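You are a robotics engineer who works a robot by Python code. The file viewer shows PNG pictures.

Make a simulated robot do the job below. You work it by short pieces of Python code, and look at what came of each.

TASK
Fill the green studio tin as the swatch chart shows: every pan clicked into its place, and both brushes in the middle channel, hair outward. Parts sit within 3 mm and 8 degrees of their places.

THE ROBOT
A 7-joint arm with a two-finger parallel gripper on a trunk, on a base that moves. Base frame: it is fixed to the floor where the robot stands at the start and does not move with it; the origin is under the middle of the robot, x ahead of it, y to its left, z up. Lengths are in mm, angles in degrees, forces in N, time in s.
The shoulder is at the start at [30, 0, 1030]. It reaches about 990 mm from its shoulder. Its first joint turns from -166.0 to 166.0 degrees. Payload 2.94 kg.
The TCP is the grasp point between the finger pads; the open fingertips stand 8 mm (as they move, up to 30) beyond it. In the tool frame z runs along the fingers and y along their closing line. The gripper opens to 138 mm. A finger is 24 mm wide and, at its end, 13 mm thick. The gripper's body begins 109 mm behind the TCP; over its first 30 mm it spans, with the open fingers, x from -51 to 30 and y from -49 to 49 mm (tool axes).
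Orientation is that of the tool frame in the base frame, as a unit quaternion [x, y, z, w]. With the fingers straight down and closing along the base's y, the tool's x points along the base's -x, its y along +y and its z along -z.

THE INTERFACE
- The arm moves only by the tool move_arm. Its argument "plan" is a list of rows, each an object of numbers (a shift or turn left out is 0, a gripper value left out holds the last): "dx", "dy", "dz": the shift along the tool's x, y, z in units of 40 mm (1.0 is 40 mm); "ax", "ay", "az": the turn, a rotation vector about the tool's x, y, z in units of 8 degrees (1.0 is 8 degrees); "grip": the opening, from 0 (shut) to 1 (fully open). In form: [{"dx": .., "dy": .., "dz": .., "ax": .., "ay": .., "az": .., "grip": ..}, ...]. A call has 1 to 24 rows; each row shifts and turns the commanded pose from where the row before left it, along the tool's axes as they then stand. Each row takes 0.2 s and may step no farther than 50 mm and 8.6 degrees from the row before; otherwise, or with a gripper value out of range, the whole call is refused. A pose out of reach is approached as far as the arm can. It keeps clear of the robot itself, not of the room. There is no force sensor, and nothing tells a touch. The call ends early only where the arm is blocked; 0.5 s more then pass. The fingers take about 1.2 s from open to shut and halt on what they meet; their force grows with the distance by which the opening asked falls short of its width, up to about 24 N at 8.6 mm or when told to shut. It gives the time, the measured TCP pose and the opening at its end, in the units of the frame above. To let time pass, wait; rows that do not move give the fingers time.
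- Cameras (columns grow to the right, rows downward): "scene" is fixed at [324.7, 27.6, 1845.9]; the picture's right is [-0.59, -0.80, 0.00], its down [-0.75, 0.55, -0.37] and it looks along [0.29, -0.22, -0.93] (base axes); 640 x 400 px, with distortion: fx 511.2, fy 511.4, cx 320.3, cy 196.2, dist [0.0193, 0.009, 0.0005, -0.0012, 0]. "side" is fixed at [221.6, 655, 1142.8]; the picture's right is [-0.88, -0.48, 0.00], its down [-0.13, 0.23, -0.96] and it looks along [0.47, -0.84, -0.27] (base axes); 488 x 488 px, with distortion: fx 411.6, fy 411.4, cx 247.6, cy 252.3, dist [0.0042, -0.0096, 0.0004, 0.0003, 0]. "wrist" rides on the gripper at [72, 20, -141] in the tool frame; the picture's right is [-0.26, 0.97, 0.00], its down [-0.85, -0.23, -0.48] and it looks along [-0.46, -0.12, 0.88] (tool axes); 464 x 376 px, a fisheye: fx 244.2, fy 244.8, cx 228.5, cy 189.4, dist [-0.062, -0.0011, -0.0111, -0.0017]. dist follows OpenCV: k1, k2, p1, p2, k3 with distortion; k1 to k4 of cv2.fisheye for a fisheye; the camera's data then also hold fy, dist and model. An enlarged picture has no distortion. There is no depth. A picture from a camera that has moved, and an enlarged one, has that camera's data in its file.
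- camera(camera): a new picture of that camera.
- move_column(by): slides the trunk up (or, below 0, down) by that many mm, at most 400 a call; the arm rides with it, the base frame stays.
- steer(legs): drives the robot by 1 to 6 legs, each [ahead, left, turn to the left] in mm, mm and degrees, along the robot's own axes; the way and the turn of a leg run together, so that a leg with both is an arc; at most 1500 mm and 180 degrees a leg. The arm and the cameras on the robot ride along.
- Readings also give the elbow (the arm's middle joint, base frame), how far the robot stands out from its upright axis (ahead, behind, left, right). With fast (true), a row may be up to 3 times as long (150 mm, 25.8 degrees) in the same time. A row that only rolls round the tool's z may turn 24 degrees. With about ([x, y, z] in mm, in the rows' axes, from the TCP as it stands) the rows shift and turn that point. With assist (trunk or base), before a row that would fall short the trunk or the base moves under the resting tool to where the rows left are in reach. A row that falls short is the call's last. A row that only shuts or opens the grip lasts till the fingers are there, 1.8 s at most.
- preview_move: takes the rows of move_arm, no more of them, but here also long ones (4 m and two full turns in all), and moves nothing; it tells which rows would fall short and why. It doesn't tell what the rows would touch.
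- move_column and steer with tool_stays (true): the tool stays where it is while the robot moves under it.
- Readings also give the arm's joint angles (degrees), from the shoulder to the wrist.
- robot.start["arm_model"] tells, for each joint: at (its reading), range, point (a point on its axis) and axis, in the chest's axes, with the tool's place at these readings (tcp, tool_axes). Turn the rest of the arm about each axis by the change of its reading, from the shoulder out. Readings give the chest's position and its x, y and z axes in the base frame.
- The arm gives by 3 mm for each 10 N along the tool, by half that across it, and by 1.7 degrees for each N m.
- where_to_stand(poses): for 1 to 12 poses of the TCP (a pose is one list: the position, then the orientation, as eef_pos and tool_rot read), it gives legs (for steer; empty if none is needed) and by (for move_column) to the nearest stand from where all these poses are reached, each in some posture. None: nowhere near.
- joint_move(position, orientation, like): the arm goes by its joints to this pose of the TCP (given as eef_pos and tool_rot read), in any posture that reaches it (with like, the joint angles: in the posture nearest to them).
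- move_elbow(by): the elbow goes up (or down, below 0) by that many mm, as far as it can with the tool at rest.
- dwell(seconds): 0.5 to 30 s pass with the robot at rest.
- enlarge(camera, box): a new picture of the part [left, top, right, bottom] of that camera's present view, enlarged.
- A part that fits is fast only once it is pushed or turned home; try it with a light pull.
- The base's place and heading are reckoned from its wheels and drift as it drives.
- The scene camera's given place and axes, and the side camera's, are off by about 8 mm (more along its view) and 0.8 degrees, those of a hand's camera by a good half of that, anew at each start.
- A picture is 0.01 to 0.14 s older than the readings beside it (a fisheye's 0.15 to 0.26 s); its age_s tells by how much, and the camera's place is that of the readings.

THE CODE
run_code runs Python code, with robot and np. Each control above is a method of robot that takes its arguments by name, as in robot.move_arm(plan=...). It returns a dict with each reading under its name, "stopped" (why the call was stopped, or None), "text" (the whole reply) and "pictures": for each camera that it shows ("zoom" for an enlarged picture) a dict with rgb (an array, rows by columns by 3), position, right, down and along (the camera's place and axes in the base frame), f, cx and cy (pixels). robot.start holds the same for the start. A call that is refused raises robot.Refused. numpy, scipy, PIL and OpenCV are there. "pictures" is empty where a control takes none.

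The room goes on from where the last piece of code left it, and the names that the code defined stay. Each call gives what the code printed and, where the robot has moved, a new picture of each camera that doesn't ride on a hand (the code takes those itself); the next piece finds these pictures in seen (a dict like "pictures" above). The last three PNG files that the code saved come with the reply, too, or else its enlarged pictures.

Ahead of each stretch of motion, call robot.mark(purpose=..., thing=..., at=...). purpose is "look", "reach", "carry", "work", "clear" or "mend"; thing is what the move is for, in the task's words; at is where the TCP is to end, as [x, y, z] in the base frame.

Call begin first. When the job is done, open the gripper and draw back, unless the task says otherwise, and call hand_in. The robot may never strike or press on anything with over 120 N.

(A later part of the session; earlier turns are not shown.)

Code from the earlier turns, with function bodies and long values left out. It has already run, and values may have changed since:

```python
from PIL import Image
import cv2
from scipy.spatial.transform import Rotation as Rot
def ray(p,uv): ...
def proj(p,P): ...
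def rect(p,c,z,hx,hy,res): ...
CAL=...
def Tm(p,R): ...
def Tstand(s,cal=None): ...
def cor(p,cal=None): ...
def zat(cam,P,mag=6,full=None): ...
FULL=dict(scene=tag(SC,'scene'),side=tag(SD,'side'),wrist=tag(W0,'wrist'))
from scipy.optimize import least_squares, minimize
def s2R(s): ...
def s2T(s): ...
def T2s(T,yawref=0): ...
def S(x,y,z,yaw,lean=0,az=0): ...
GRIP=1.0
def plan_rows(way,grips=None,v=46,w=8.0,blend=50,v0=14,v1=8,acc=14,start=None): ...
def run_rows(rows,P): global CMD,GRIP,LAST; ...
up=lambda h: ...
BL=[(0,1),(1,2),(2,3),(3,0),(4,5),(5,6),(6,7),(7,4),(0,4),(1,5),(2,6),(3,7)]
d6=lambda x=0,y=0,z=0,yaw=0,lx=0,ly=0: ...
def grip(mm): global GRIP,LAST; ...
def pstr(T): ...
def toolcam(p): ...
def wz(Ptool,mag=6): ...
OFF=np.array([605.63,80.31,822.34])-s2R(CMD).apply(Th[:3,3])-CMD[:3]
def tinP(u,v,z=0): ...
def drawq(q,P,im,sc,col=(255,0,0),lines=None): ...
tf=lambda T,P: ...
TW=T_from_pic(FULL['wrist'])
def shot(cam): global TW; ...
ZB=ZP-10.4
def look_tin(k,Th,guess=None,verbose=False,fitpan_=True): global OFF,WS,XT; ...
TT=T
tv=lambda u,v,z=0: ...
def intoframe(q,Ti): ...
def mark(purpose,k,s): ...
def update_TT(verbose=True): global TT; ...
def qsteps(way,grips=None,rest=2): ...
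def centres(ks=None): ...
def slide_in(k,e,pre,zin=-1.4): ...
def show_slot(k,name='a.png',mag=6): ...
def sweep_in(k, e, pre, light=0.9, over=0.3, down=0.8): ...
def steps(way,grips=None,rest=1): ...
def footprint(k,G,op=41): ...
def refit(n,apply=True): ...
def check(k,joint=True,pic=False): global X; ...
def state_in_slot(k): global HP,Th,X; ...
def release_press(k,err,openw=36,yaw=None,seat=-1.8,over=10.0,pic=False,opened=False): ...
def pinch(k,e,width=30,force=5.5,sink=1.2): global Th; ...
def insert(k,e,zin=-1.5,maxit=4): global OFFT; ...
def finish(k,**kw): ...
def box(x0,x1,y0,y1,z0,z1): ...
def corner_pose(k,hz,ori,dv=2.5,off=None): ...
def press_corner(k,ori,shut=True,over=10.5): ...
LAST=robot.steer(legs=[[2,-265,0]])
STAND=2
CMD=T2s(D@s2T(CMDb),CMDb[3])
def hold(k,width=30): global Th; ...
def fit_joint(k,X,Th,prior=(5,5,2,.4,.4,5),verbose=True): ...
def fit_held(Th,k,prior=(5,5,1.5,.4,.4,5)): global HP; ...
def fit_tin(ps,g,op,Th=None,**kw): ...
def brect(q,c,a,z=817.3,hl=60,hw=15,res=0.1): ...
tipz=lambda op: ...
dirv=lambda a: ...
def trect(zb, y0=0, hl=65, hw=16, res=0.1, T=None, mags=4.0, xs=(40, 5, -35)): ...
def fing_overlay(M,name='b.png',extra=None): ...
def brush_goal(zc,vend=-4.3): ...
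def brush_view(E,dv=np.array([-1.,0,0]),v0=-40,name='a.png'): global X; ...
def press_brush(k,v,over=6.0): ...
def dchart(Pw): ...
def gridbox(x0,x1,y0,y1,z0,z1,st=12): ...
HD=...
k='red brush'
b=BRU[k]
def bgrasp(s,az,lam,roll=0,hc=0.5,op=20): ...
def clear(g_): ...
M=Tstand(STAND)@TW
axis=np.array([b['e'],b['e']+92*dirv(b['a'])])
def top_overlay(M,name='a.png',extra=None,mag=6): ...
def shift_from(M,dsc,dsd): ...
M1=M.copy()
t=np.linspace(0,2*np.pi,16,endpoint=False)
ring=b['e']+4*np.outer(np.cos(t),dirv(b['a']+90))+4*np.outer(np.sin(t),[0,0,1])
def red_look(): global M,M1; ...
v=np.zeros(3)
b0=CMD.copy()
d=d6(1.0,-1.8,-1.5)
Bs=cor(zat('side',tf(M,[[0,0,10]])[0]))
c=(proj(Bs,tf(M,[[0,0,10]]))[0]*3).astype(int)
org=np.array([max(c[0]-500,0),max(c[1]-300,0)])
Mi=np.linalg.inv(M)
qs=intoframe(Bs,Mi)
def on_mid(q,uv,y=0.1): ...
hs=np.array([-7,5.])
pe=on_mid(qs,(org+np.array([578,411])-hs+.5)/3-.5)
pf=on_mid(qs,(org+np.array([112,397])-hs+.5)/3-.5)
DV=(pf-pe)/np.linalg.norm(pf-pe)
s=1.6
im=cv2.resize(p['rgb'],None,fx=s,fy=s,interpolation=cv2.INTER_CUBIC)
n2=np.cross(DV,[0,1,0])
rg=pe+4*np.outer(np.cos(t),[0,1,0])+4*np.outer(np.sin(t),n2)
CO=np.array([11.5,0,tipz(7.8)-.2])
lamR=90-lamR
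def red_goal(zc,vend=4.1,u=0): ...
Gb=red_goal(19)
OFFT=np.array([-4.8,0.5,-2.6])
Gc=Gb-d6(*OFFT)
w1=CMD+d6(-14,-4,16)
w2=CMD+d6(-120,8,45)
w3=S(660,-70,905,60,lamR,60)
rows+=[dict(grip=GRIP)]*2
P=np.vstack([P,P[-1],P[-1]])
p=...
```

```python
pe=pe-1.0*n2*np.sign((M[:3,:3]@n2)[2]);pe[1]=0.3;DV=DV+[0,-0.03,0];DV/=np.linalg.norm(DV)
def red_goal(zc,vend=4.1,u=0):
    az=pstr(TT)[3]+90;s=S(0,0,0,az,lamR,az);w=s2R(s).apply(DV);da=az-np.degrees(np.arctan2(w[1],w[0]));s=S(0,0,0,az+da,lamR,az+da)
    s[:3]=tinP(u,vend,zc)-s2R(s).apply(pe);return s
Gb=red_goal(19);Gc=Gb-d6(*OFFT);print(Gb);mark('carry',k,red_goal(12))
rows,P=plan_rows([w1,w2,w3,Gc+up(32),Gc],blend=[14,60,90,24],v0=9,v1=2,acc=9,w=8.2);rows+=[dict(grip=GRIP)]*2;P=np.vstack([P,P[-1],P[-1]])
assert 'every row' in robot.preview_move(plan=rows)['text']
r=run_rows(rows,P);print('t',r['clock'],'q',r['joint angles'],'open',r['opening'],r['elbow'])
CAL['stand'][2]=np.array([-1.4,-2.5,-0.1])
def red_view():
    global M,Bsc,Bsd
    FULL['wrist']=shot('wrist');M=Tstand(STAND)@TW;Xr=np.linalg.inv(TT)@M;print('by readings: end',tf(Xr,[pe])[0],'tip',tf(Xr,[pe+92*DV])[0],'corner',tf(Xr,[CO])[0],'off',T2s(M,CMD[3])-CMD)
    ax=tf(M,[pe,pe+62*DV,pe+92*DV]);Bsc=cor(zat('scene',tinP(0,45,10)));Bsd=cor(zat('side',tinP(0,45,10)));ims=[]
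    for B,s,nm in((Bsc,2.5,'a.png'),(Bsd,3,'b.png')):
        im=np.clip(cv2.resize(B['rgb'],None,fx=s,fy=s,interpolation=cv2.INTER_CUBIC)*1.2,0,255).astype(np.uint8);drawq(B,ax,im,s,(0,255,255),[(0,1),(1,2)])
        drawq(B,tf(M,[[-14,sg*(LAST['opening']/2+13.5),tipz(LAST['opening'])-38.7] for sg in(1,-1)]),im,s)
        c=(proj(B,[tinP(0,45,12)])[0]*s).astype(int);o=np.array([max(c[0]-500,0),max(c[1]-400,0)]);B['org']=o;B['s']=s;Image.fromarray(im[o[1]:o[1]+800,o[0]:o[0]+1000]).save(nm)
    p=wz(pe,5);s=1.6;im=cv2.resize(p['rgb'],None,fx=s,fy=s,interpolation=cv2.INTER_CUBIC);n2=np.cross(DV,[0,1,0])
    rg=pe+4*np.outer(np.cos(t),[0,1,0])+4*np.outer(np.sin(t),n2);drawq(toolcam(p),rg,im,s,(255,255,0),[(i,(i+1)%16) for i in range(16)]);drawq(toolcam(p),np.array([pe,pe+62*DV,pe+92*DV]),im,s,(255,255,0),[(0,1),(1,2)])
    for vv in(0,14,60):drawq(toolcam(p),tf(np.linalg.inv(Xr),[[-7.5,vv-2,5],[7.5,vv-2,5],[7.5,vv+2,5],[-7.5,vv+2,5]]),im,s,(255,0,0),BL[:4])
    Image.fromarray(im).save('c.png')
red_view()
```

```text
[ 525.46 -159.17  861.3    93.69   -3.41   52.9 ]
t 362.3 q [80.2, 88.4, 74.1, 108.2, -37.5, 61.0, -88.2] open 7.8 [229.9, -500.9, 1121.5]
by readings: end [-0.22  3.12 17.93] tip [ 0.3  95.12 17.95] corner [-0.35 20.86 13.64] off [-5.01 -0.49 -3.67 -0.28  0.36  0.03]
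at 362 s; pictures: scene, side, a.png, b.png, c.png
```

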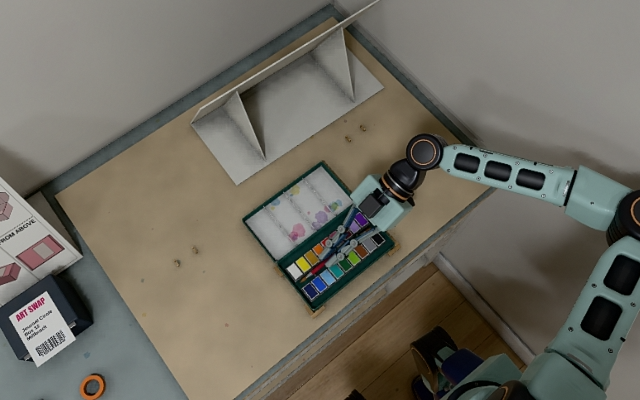

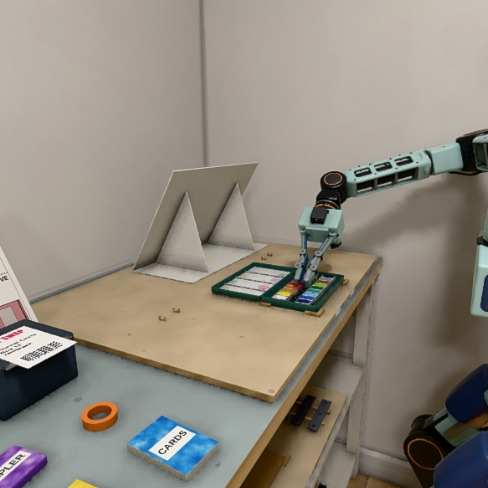

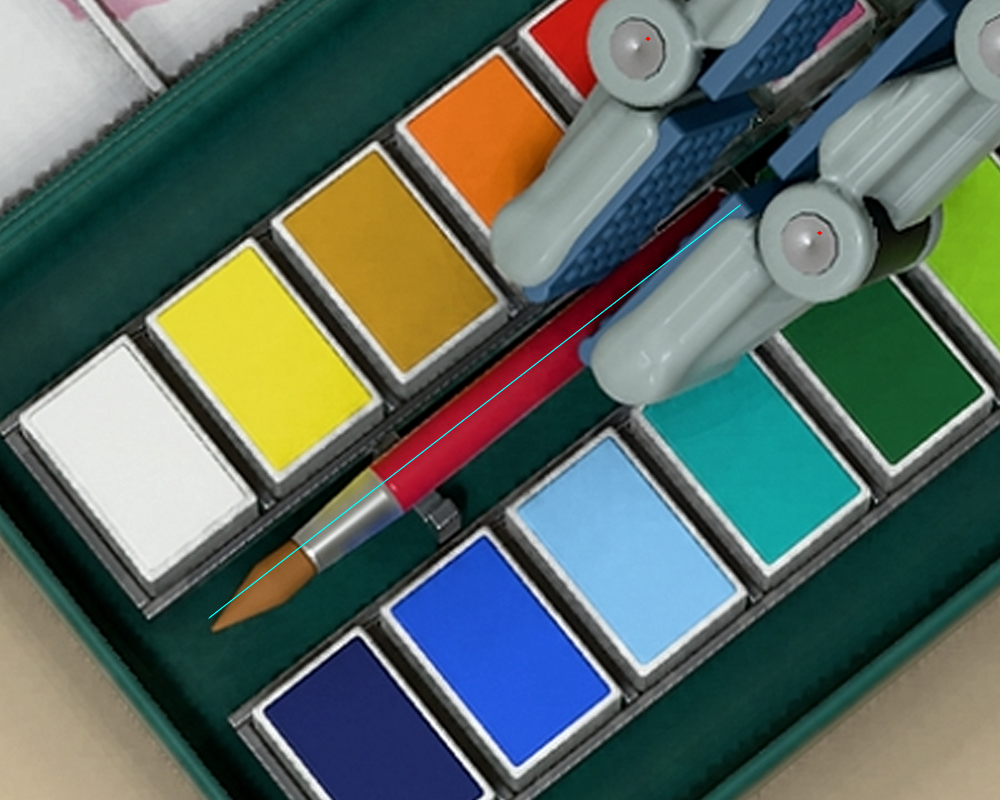

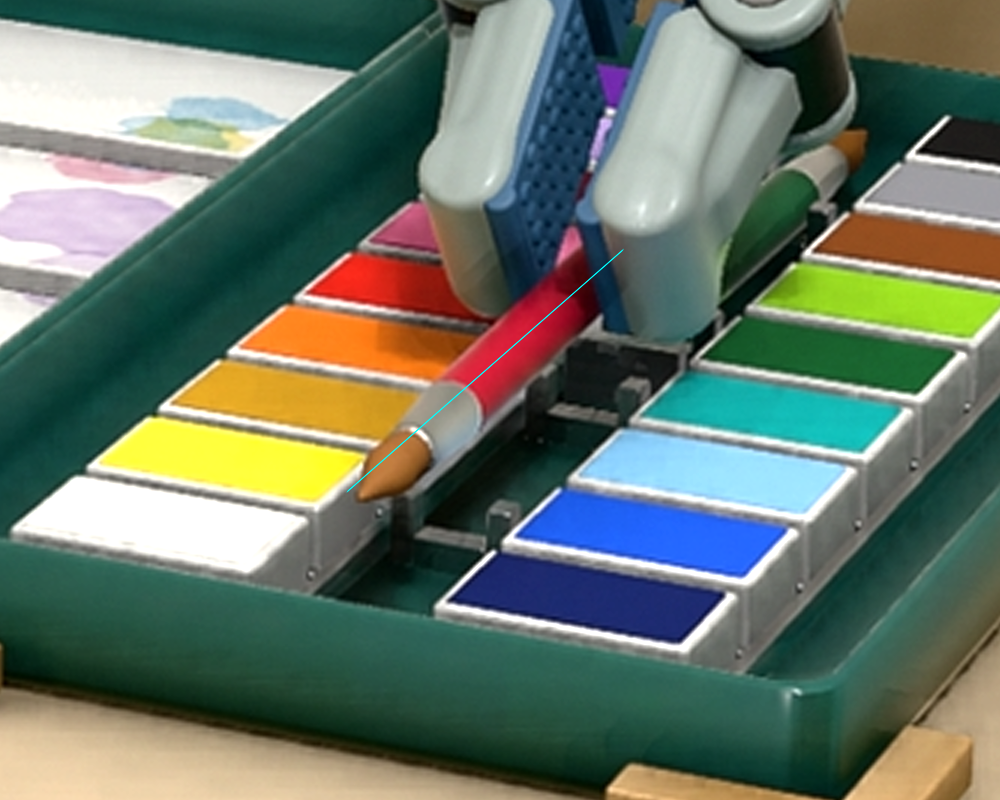

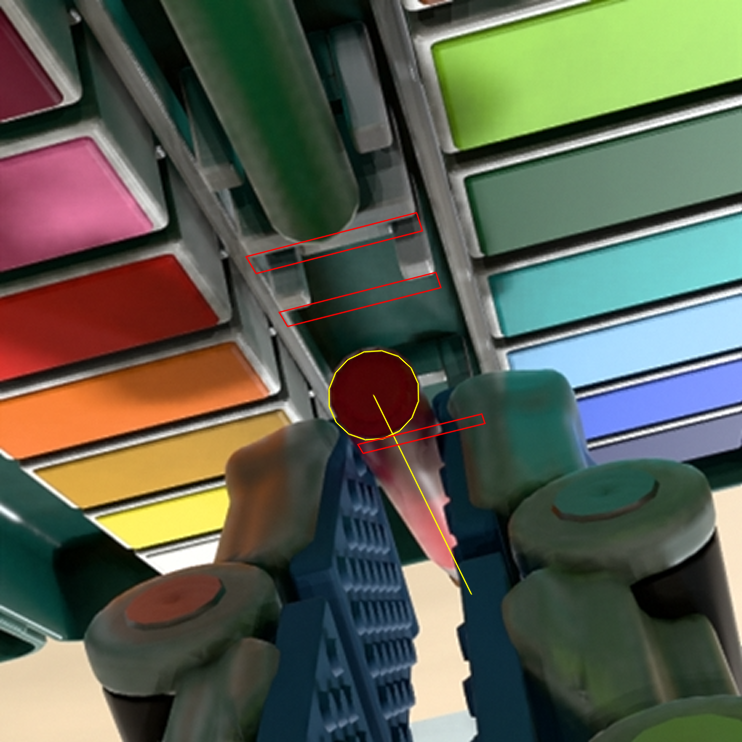

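```python
def px(B,uv):return (B['org']+np.array(uv,float)+.5)/B['s']-.5
def tri2(a,b_):
    f=lambda P:np.r_[proj(Bsc,[P])[0]-px(Bsc,a),proj(Bsd,[P])[0]-px(Bsd,b_)];s=least_squares(f,tinP(0,60,15));return tf(np.linalg.inv(TT),[s.x])[0],s.fun.round(2)
print('tip',tri2((211,632),(356,500)))
print('ref white corner',tri2((150,582),(243,574)),'expect',[10.9+.3,97.2,7.1],' navy corner',tri2((252,713),(437,602)),'expect',[-11.2,97.2,7.1])
# rectified top view at the brush's height
def topv(z,name):
    q=intoframe(Bsc,np.linalg.inv(TT));im=rect(q,(0,50),z,16,60,0.1).copy();im=np.clip(im*1.25,0,255).astype(np.uint8)
    for u in(-4,4):cv2.line(im,(0,int((16-u)*10)),(1200,int((16-u)*10)),(255,255,0),1)
    for vv in(4,66,80,96):cv2.line(im,(int((110-vv)*10),0),(int((110-vv)*10),60),(0,255,255),1)
    Image.fromarray(im).save(name)
topv(17.5,'a.png')
Xw,_,_=look_tin(20,None);print('wrist fit: end',tf(Xw,[pe])[0],'tip',tf(Xw,[pe+92*DV])[0],'corner',tf(Xw,[CO])[0])
```

```text
tip (array([-1.29, 96.04, 17.46]), array([-0.22, -0.15,  0.26,  0.05]))
ref white corner (array([11.6 , 97.2 ,  6.54]), array([-0.5 , -0.34,  0.59,  0.12])) expect [11.200000000000001, 97.2, 7.1]  navy corner (array([-11.69,  97.44,   7.55]), array([ 0.17,  0.12, -0.2 , -0.04])) expect [-11.2, 97.2, 7.1]
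wrist fit: end [-0.25  4.84 18.48] tip [ 0.33 96.84 18.36] corner [-0.36 22.58 14.16]
at 362 s; pictures: a.png
```

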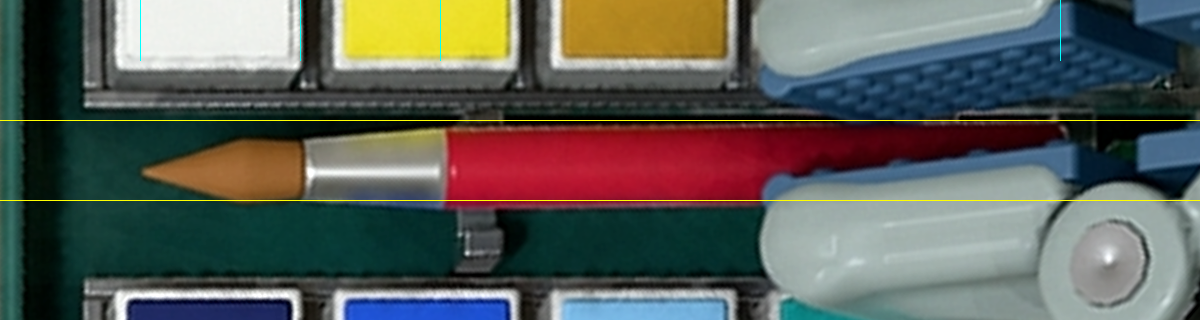

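```python
def turned(s,da):
    return T2s(Tm(s[:3],Rot.from_euler('z',da,degrees=True)*s2R(s)),s[3])
b0=CMD.copy();g1=turned(b0,-0.55)+tv(0.25,0.1,-4.7)
qsteps([b0+(g1-b0)*.45,b0+(g1-b0)*.8,g1],rest=2)
Xw,_,_=look_tin(20,None);print('wrist fit: end',tf(Xw,[pe])[0],'tip',tf(Xw,[pe+92*DV])[0],'corner',tf(Xw,[CO])[0],LAST['clock'],LAST['elbow'])
red_view();topv(tf(Xw,[pe])[0][2]-0.6,'a.png')
```

```text
wrist fit: end [ 0.63  5.27 13.98] tip [ 2.04 97.26 13.7 ] corner [ 0.68 23.    9.63] 363.4 [228.3, -498.4, 1120.2]
by readings: end [ 0.5   5.28 12.89] tip [ 1.69 97.27 12.84] corner [ 0.5  23.01  8.58] off [-4.55  1.59 -4.01 -0.18  0.18 -0.02]
at 363 s; pictures: scene, side, b.png, c.png, a.png
```

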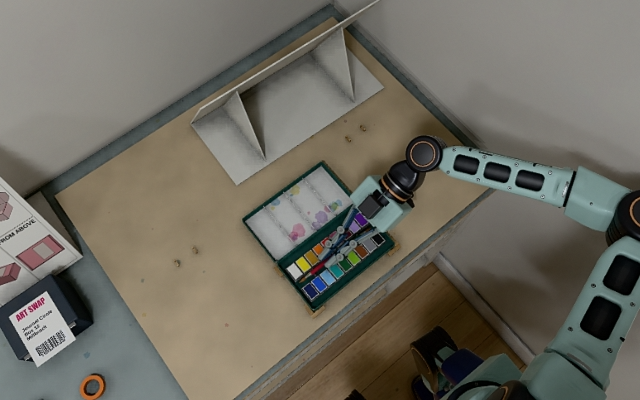

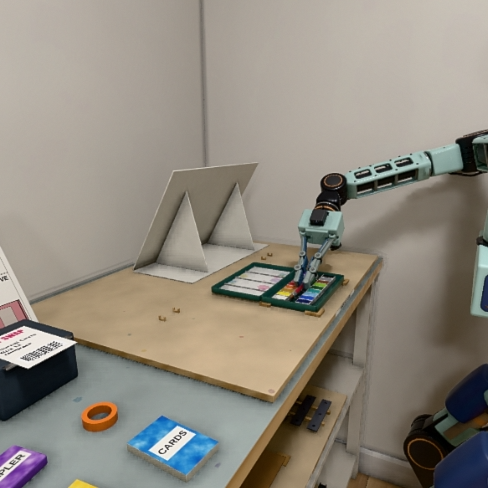

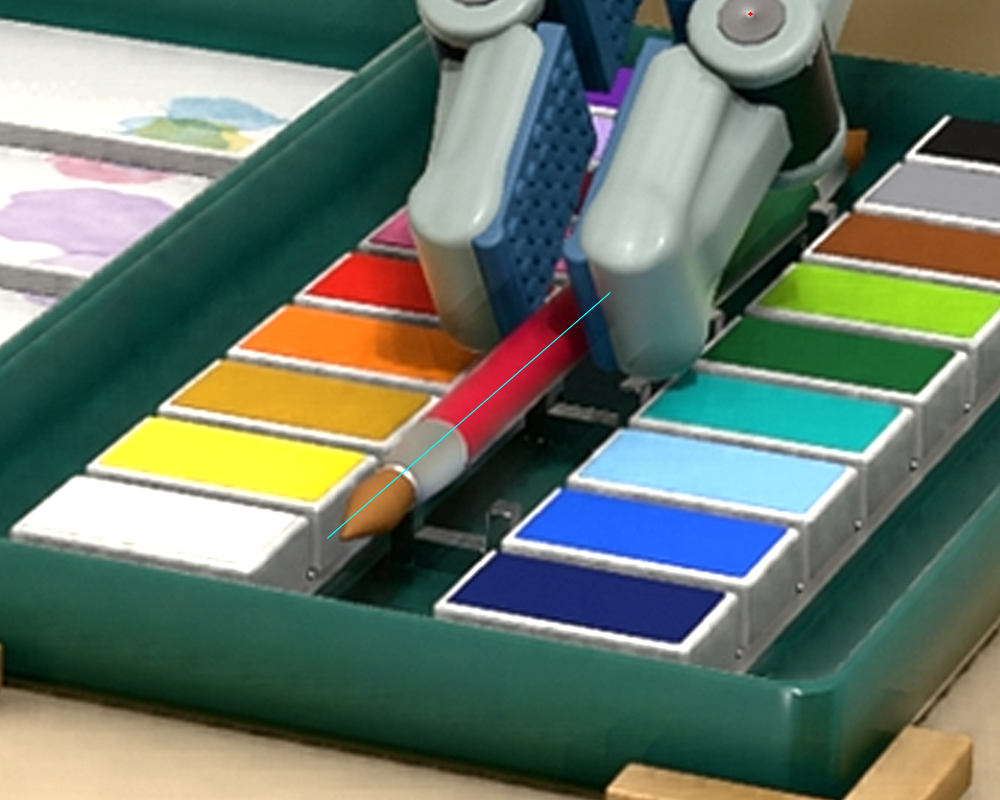

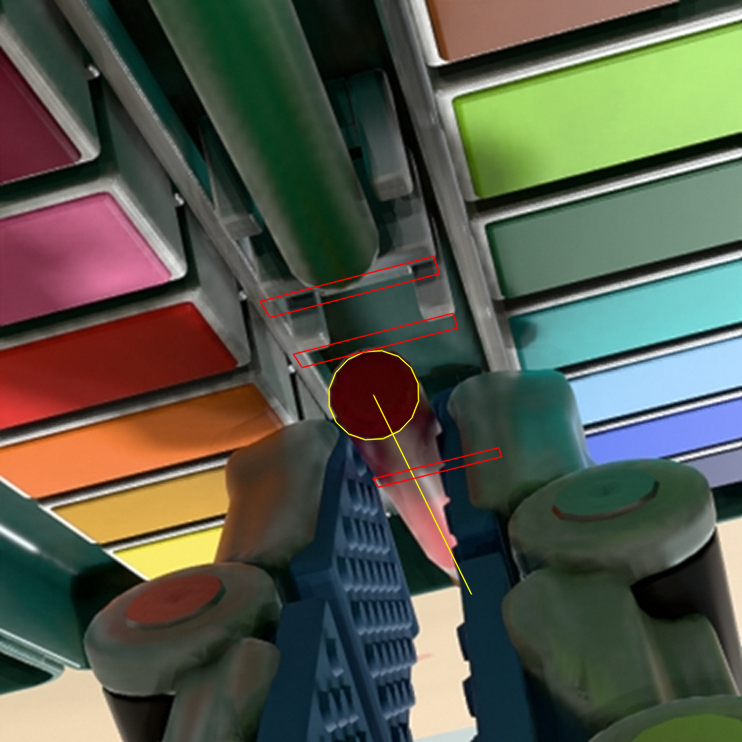

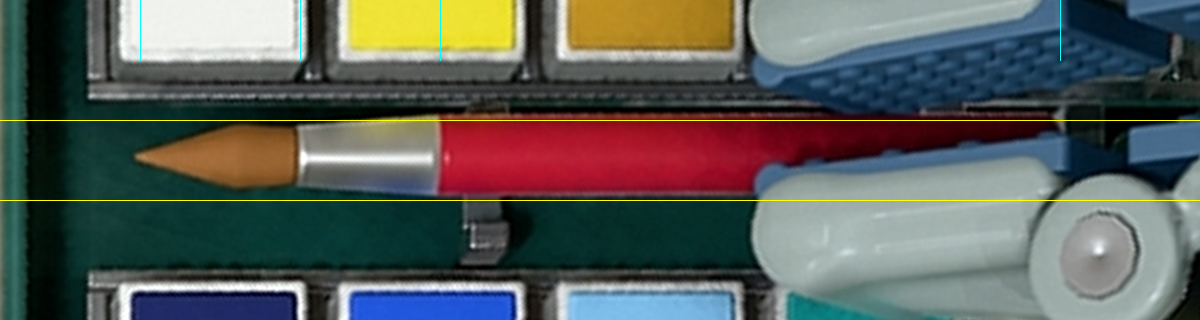

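```python
mark('clear',k,CMD+d6(*OFFT));grip(13.0)
FULL['wrist']=shot('wrist');Bsc=cor(zat('scene',tinP(0,45,10)));Bsd=cor(zat('side',tinP(0,45,10)));topv(4.1,'a.png')
Image.fromarray(cv2.resize(Bsd['rgb'][100:400,80:420],None,fx=3,fy=3,interpolation=cv2.INTER_CUBIC)).save('b.png');print(LAST['clock'],LAST['opening'])
p=wz(pe,5);Image.fromarray(cv2.resize(p['rgb'],None,fx=1.6,fy=1.6,interpolation=cv2.INTER_CUBIC)).save('c.png')
```

```text
364.0 13.1
at 364 s; pictures: scene, side, a.png, b.png, c.png
```

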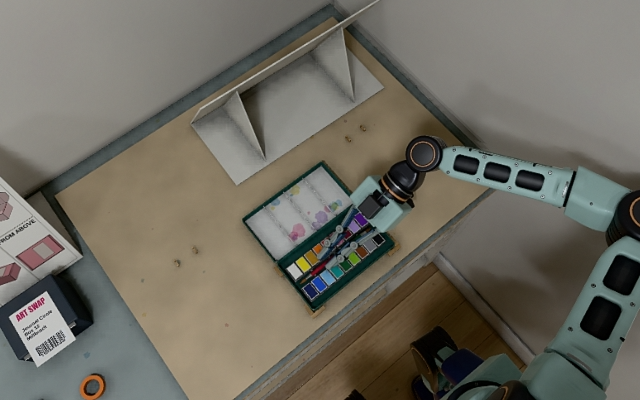

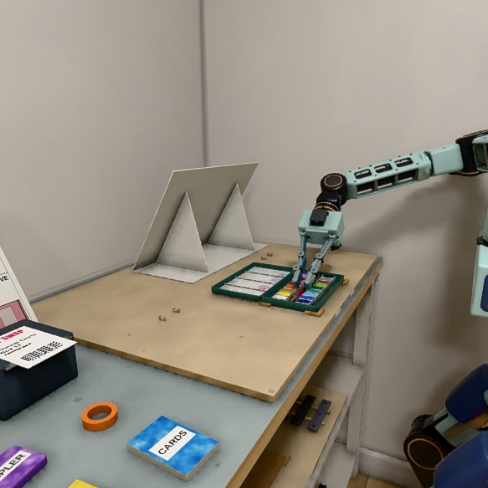

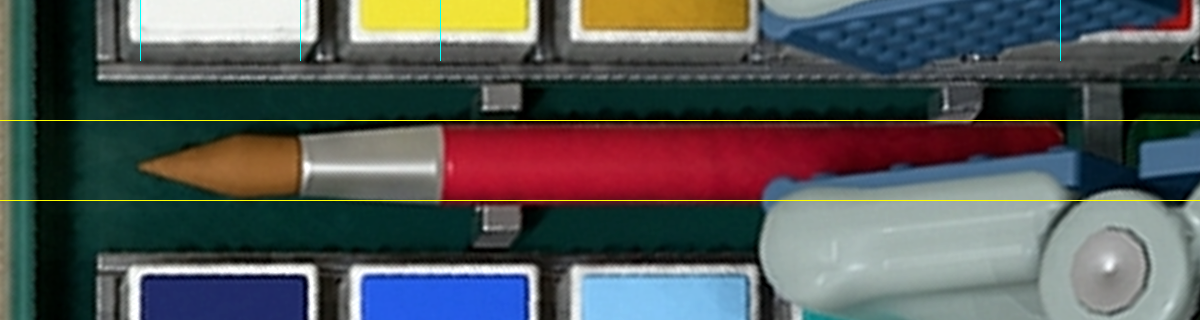

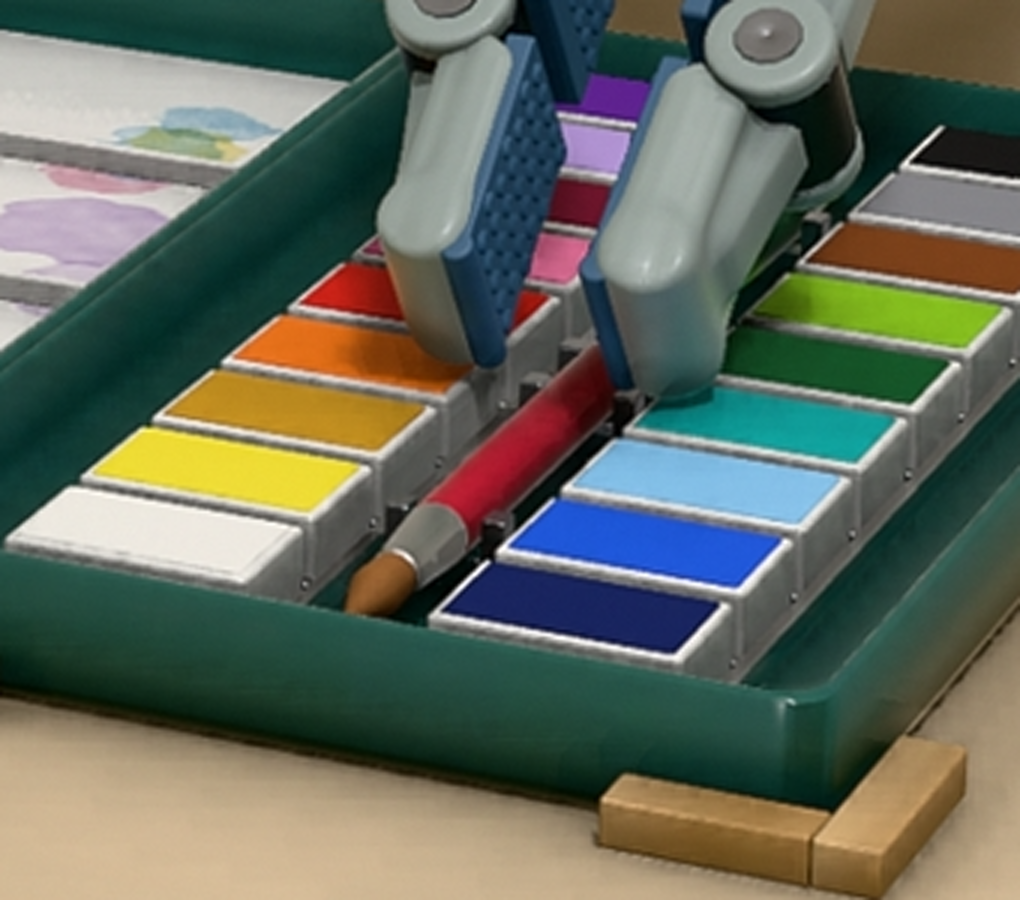

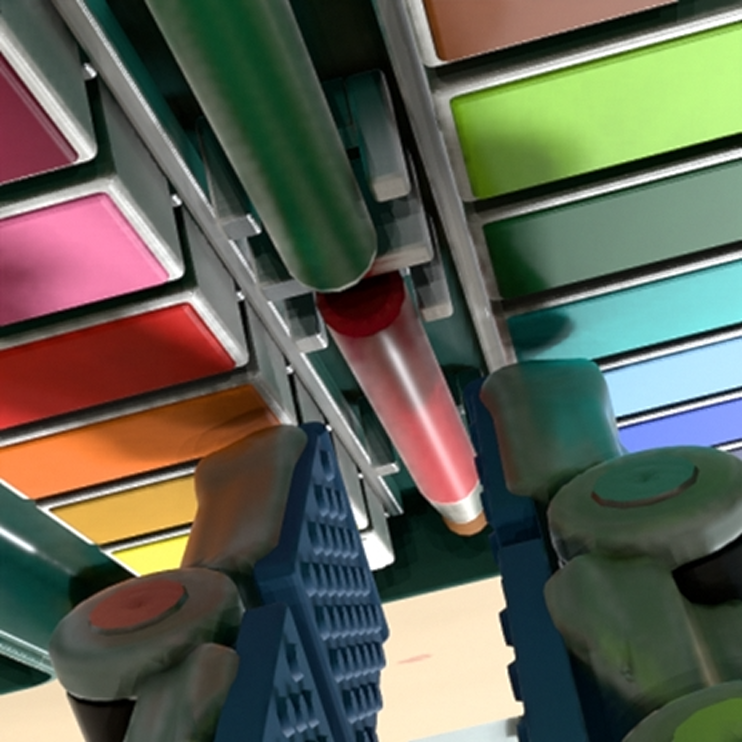

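```python
Xw,_,_=look_tin(20,None);COs=np.array([11.5,0,26.4]);c0=tf(Xw,[COs])[0];print('shut corner now',c0)
b0=CMD.copy();mark('work',k,T2s(TT@Xw,CMD[3])+tv(-c0[0]-.3,8,7.2-c0[2]))
at=lambda z,dv=0:b0+tv(-c0[0]-.2,8+dv,z-c0[2])
qsteps([b0+tv(0,4,1.0),at(c0[2]+1.0),at(7.2),at(3.3,.8),at(3.3,.8)],[0,0,0,0,0],rest=1)
Xw,_,_=look_tin(20,None);print('corner',tf(Xw,[COs])[0],'off',OFF,LAST['opening'],LAST['clock'])
Bsd=cor(zat('side',tinP(0,45,10)));Image.fromarray(cv2.resize(Bsd['rgb'][100:400,80:420],None,fx=3,fy=3,interpolation=cv2.INTER_CUBIC)).save('b.png')
p=wz(COs,6);Image.fromarray(cv2.resize(p['rgb'],None,fx=1.6,fy=1.6,interpolation=cv2.INTER_CUBIC)).save('c.png')
```

```text
shut corner now [ 0.56 22.31 10.22]
corner [ 0.12 30.46  7.61] off [-4.31  1.11  1.2 ] 0.0 365.3
at 365 s; pictures: scene, side, b.png, c.png
```

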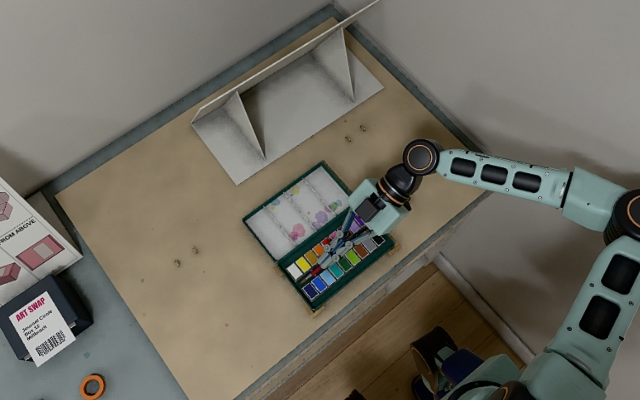

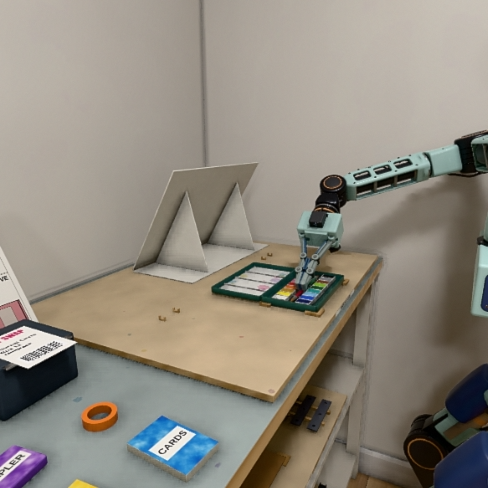

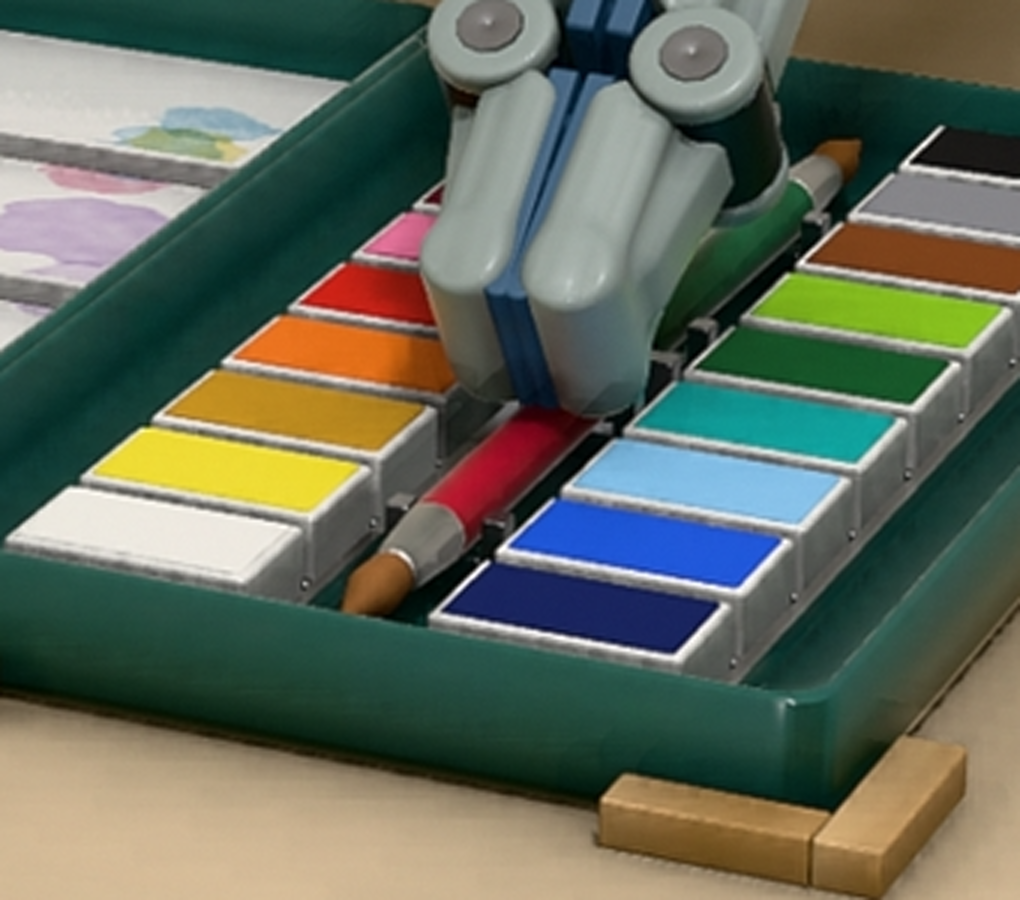

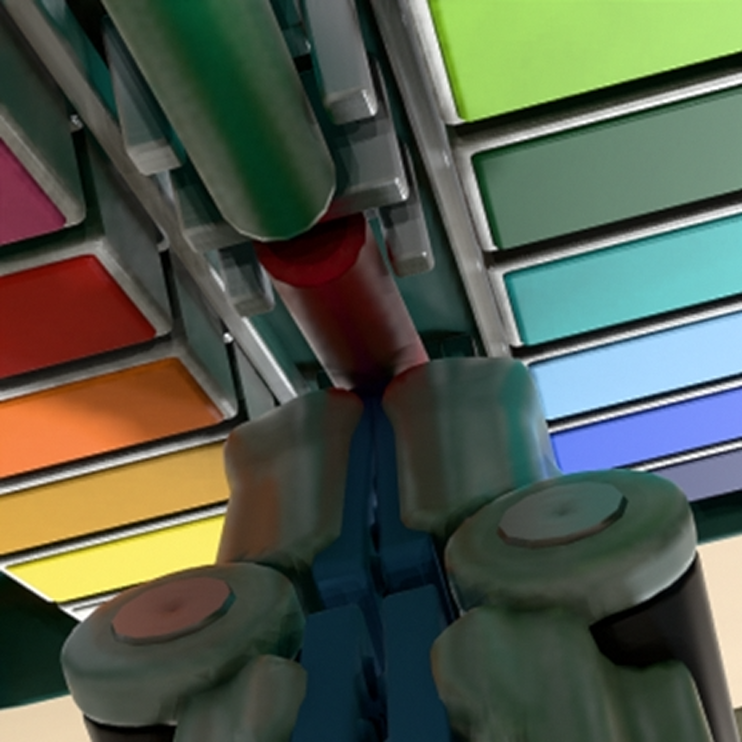

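```python
END=S(548,-335,960,CMD[3],8,CMD[3]);mark('clear','red brush',END+d6(*OFFT))
rows,P=plan_rows([CMD+up(45),END],[None,0.6],blend=40,v0=10,v1=10,acc=10);rows.append(dict(grip=0.6));P=np.vstack([P,P[-1]])
pv=robot.preview_move(plan=rows)['text'];print(len(rows),pv);A_=np.vstack([tf(s2T(p[:6]),HD) for p in P]);print(A_.min(0).round(),A_.max(0).round())
assert 'every row' in pv
r=run_rows(rows,P);print(r['clock'],r['elbow'],r['opening'],r['joint angles'])
update_TT();centres()
ims=[]
for z in(7.3,4.1):
    parts=[rect(intoframe(cor(zat('scene',tinP(0,vv,7))),np.linalg.inv(TT)),(0,vv),z,62,57.5,0.18) for vv in(57.5,-57.5)]
    ims.append(np.clip(np.hstack(parts)*1.25,0,255).astype(np.uint8))
Image.fromarray(ims[0]).save('a.png');im=ims[1][250:440].copy()
for u in(-4,4):cv2.line(im,(0,int((62-u)/.18)-250),(im.shape[1],int((62-u)/.18)-250),(255,255,0),1)
for vv in(4,96,-4,-96):cv2.line(im,(int((115-vv)/.18),0),(int((115-vv)/.18),60),(0,255,255),1)
Image.fromarray(im).save('b.png')
B=zat('side',tinP(0,0,5),mag=5);Image.fromarray(cv2.resize(B['rgb'][90:400],None,fx=2.5,fy=2.5,interpolation=cv2.INTER_CUBIC)).save('c.png')
```

```text
11 every row is in reach
[ 484. -449.  833.] [ 600. -117. 1203.]
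367.7 [214.4, -442.7, 1322.8] 82.7 [80.9, 55.1, 79.4, 107.1, -50.0, 69.7, -77.7]
tin moved [ 0.04 -0.  ] 0.01 n 193 16
  centres: navy [ 0.06 -0.   -0.02]; brown [ 0.06 -0.12 -0.13]; green [ 0.04  0.   -0.18]; orange [ 0.01 -0.05 -0.11]; yellow [ 0.11 -0.03 -0.22]; sky [ 0.05 -0.05  0.05]; white [ 0.1  -0.06 -0.02]; wine [ 0.05 -0.06  0.04]; purple [ 0.03 -0.15  0.17]; lav [ 0.13 -0.16 -0.08]; lime [ 0.1  -0.1  -0.22]; blue [ 0.02 -0.05 -0.02]; grey [ 0.11 -0.13 -0.16]; teal [ 0.06 -0.01  0.01]; ochre [ 0.08 -0.07 -0.35]; pink [ 0.06 -0.09  0.13]; black [-0.02 -0.16  0.5 ]; red [ 0.09 -0.1   0.19]
at 368 s; pictures: scene, side, a.png, b.png, c.png
```

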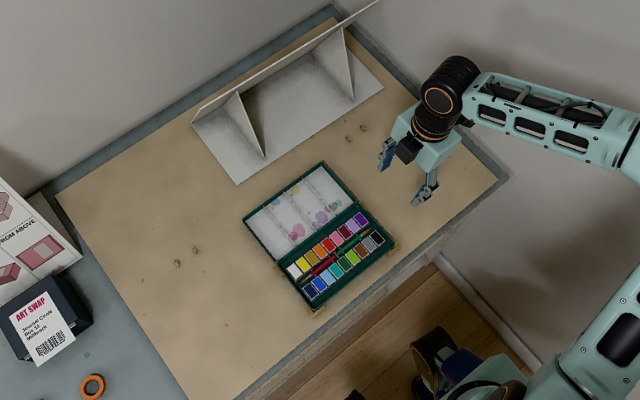

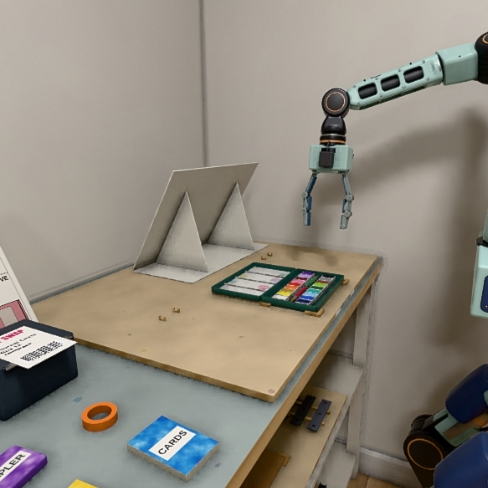

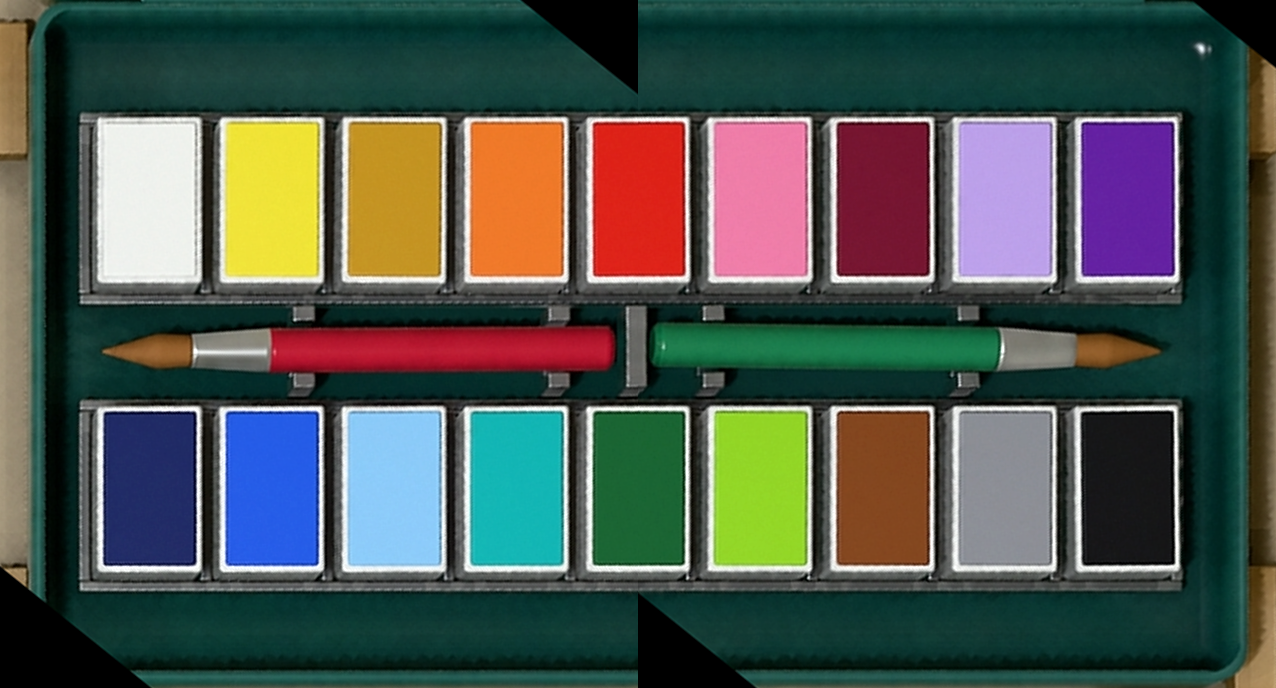

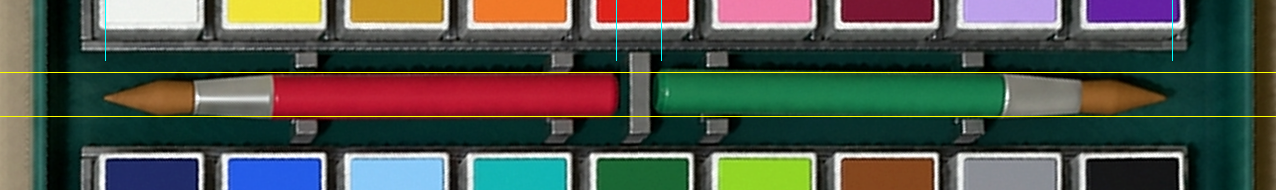

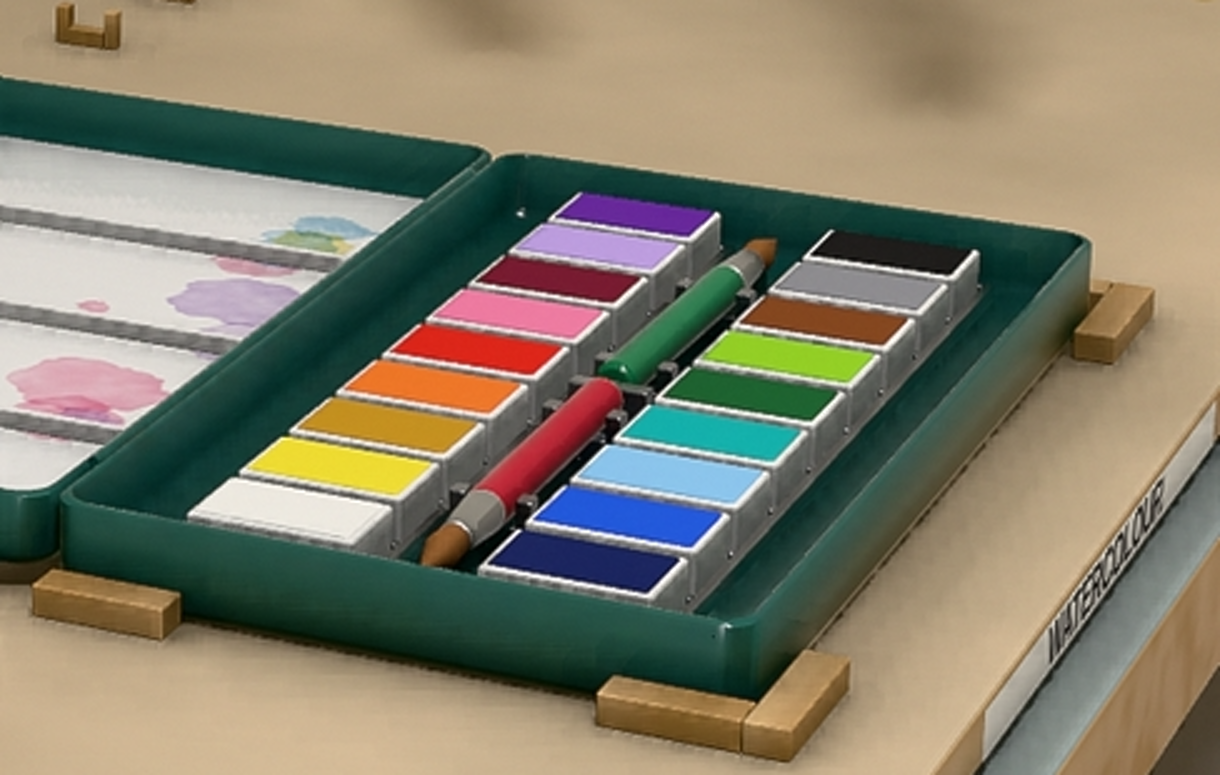

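```python
ims=[]
for cam in('scene','side'):
    a_=robot.start['pictures'][cam]['rgb'].astype(np.float32);b_=robot.camera(camera=cam)['pictures'][cam]['rgb'].astype(np.float32)
    g1=cv2.GaussianBlur(a_.mean(2),(0,0),.8);g2=cv2.GaussianBlur(b_.mean(2),(0,0),.8);g2*=np.median(g1/g2)
    im=np.clip(np.dstack([g1,g2,g2])*1.3,0,255).astype(np.uint8);ims.append(cv2.resize(im,None,fx=2,fy=2,interpolation=cv2.INTER_CUBIC))
Image.fromarray(ims[0]).save('a.png');Image.fromarray(ims[1]).save('b.png');print(pstr(TT))
```

```text
[ 525.52 -165.93  820.83    1.98    0.      0.  ]
at 368 s; pictures: a.png, b.png
```

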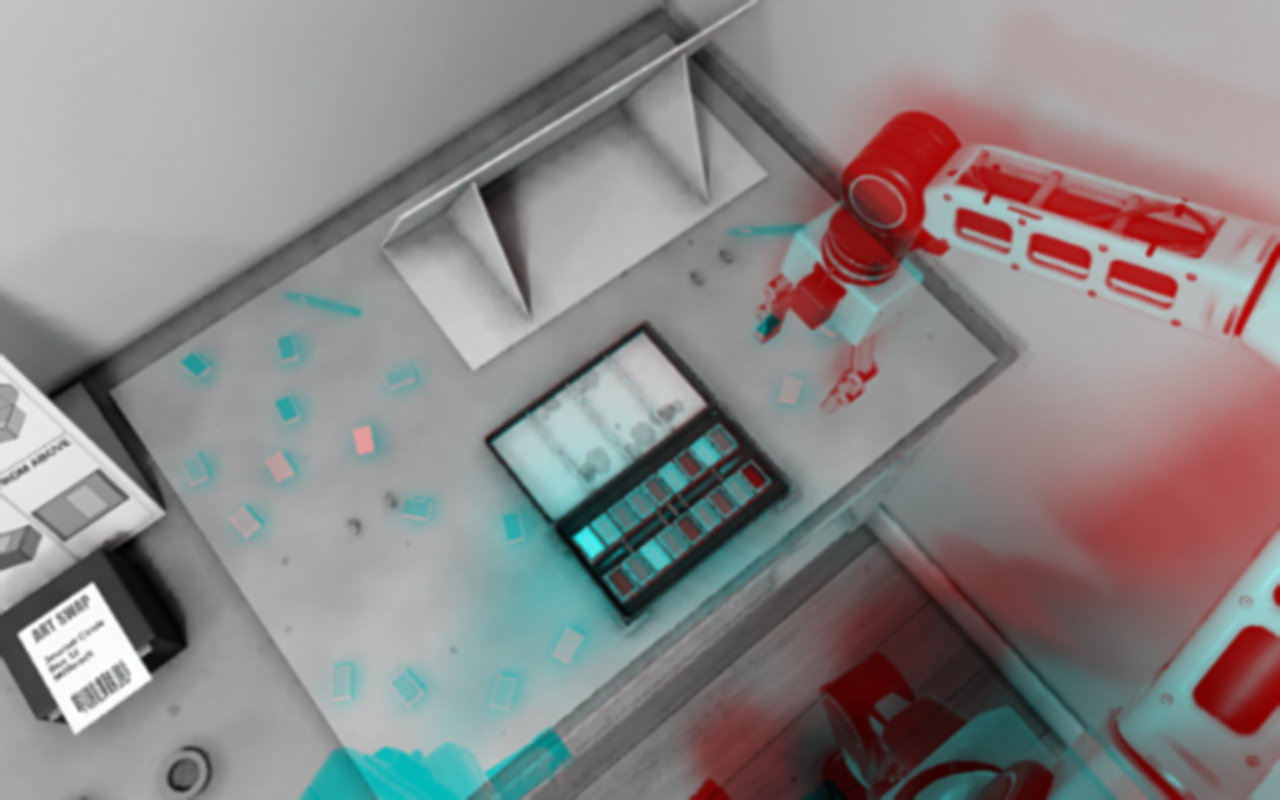

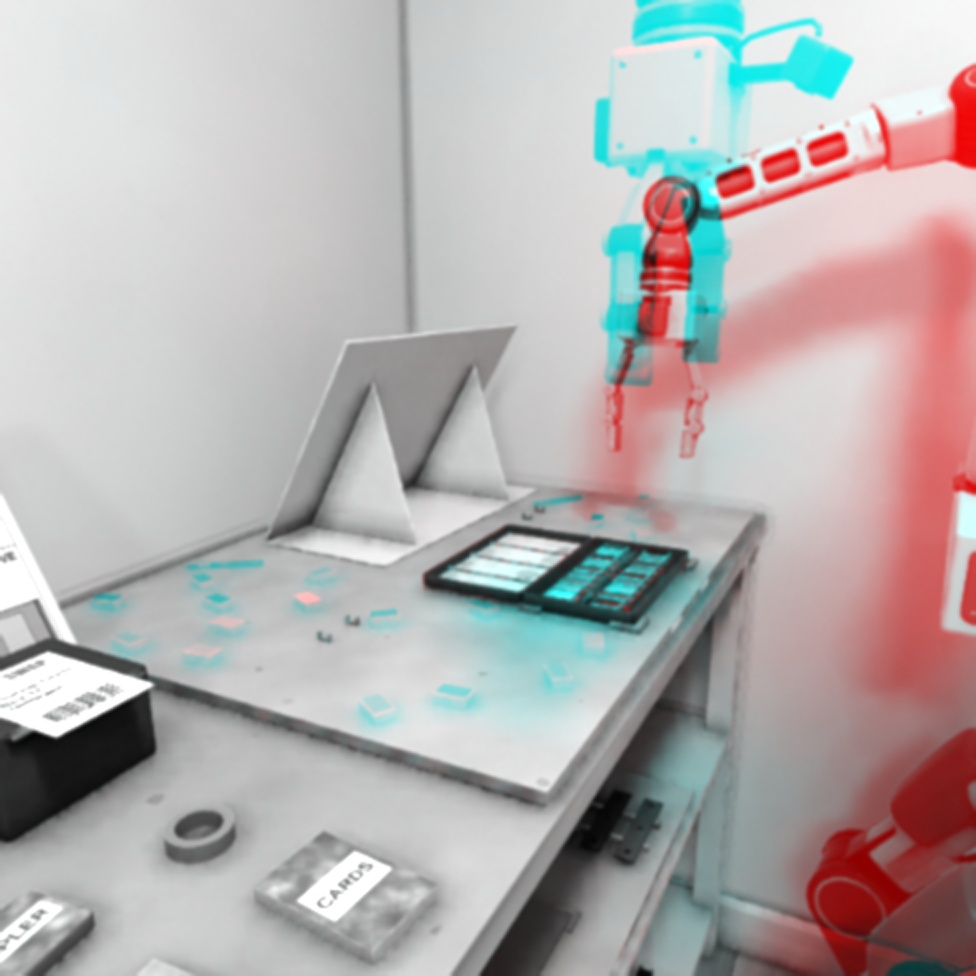

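Request:
hand_in()

```text
Handed in.
```

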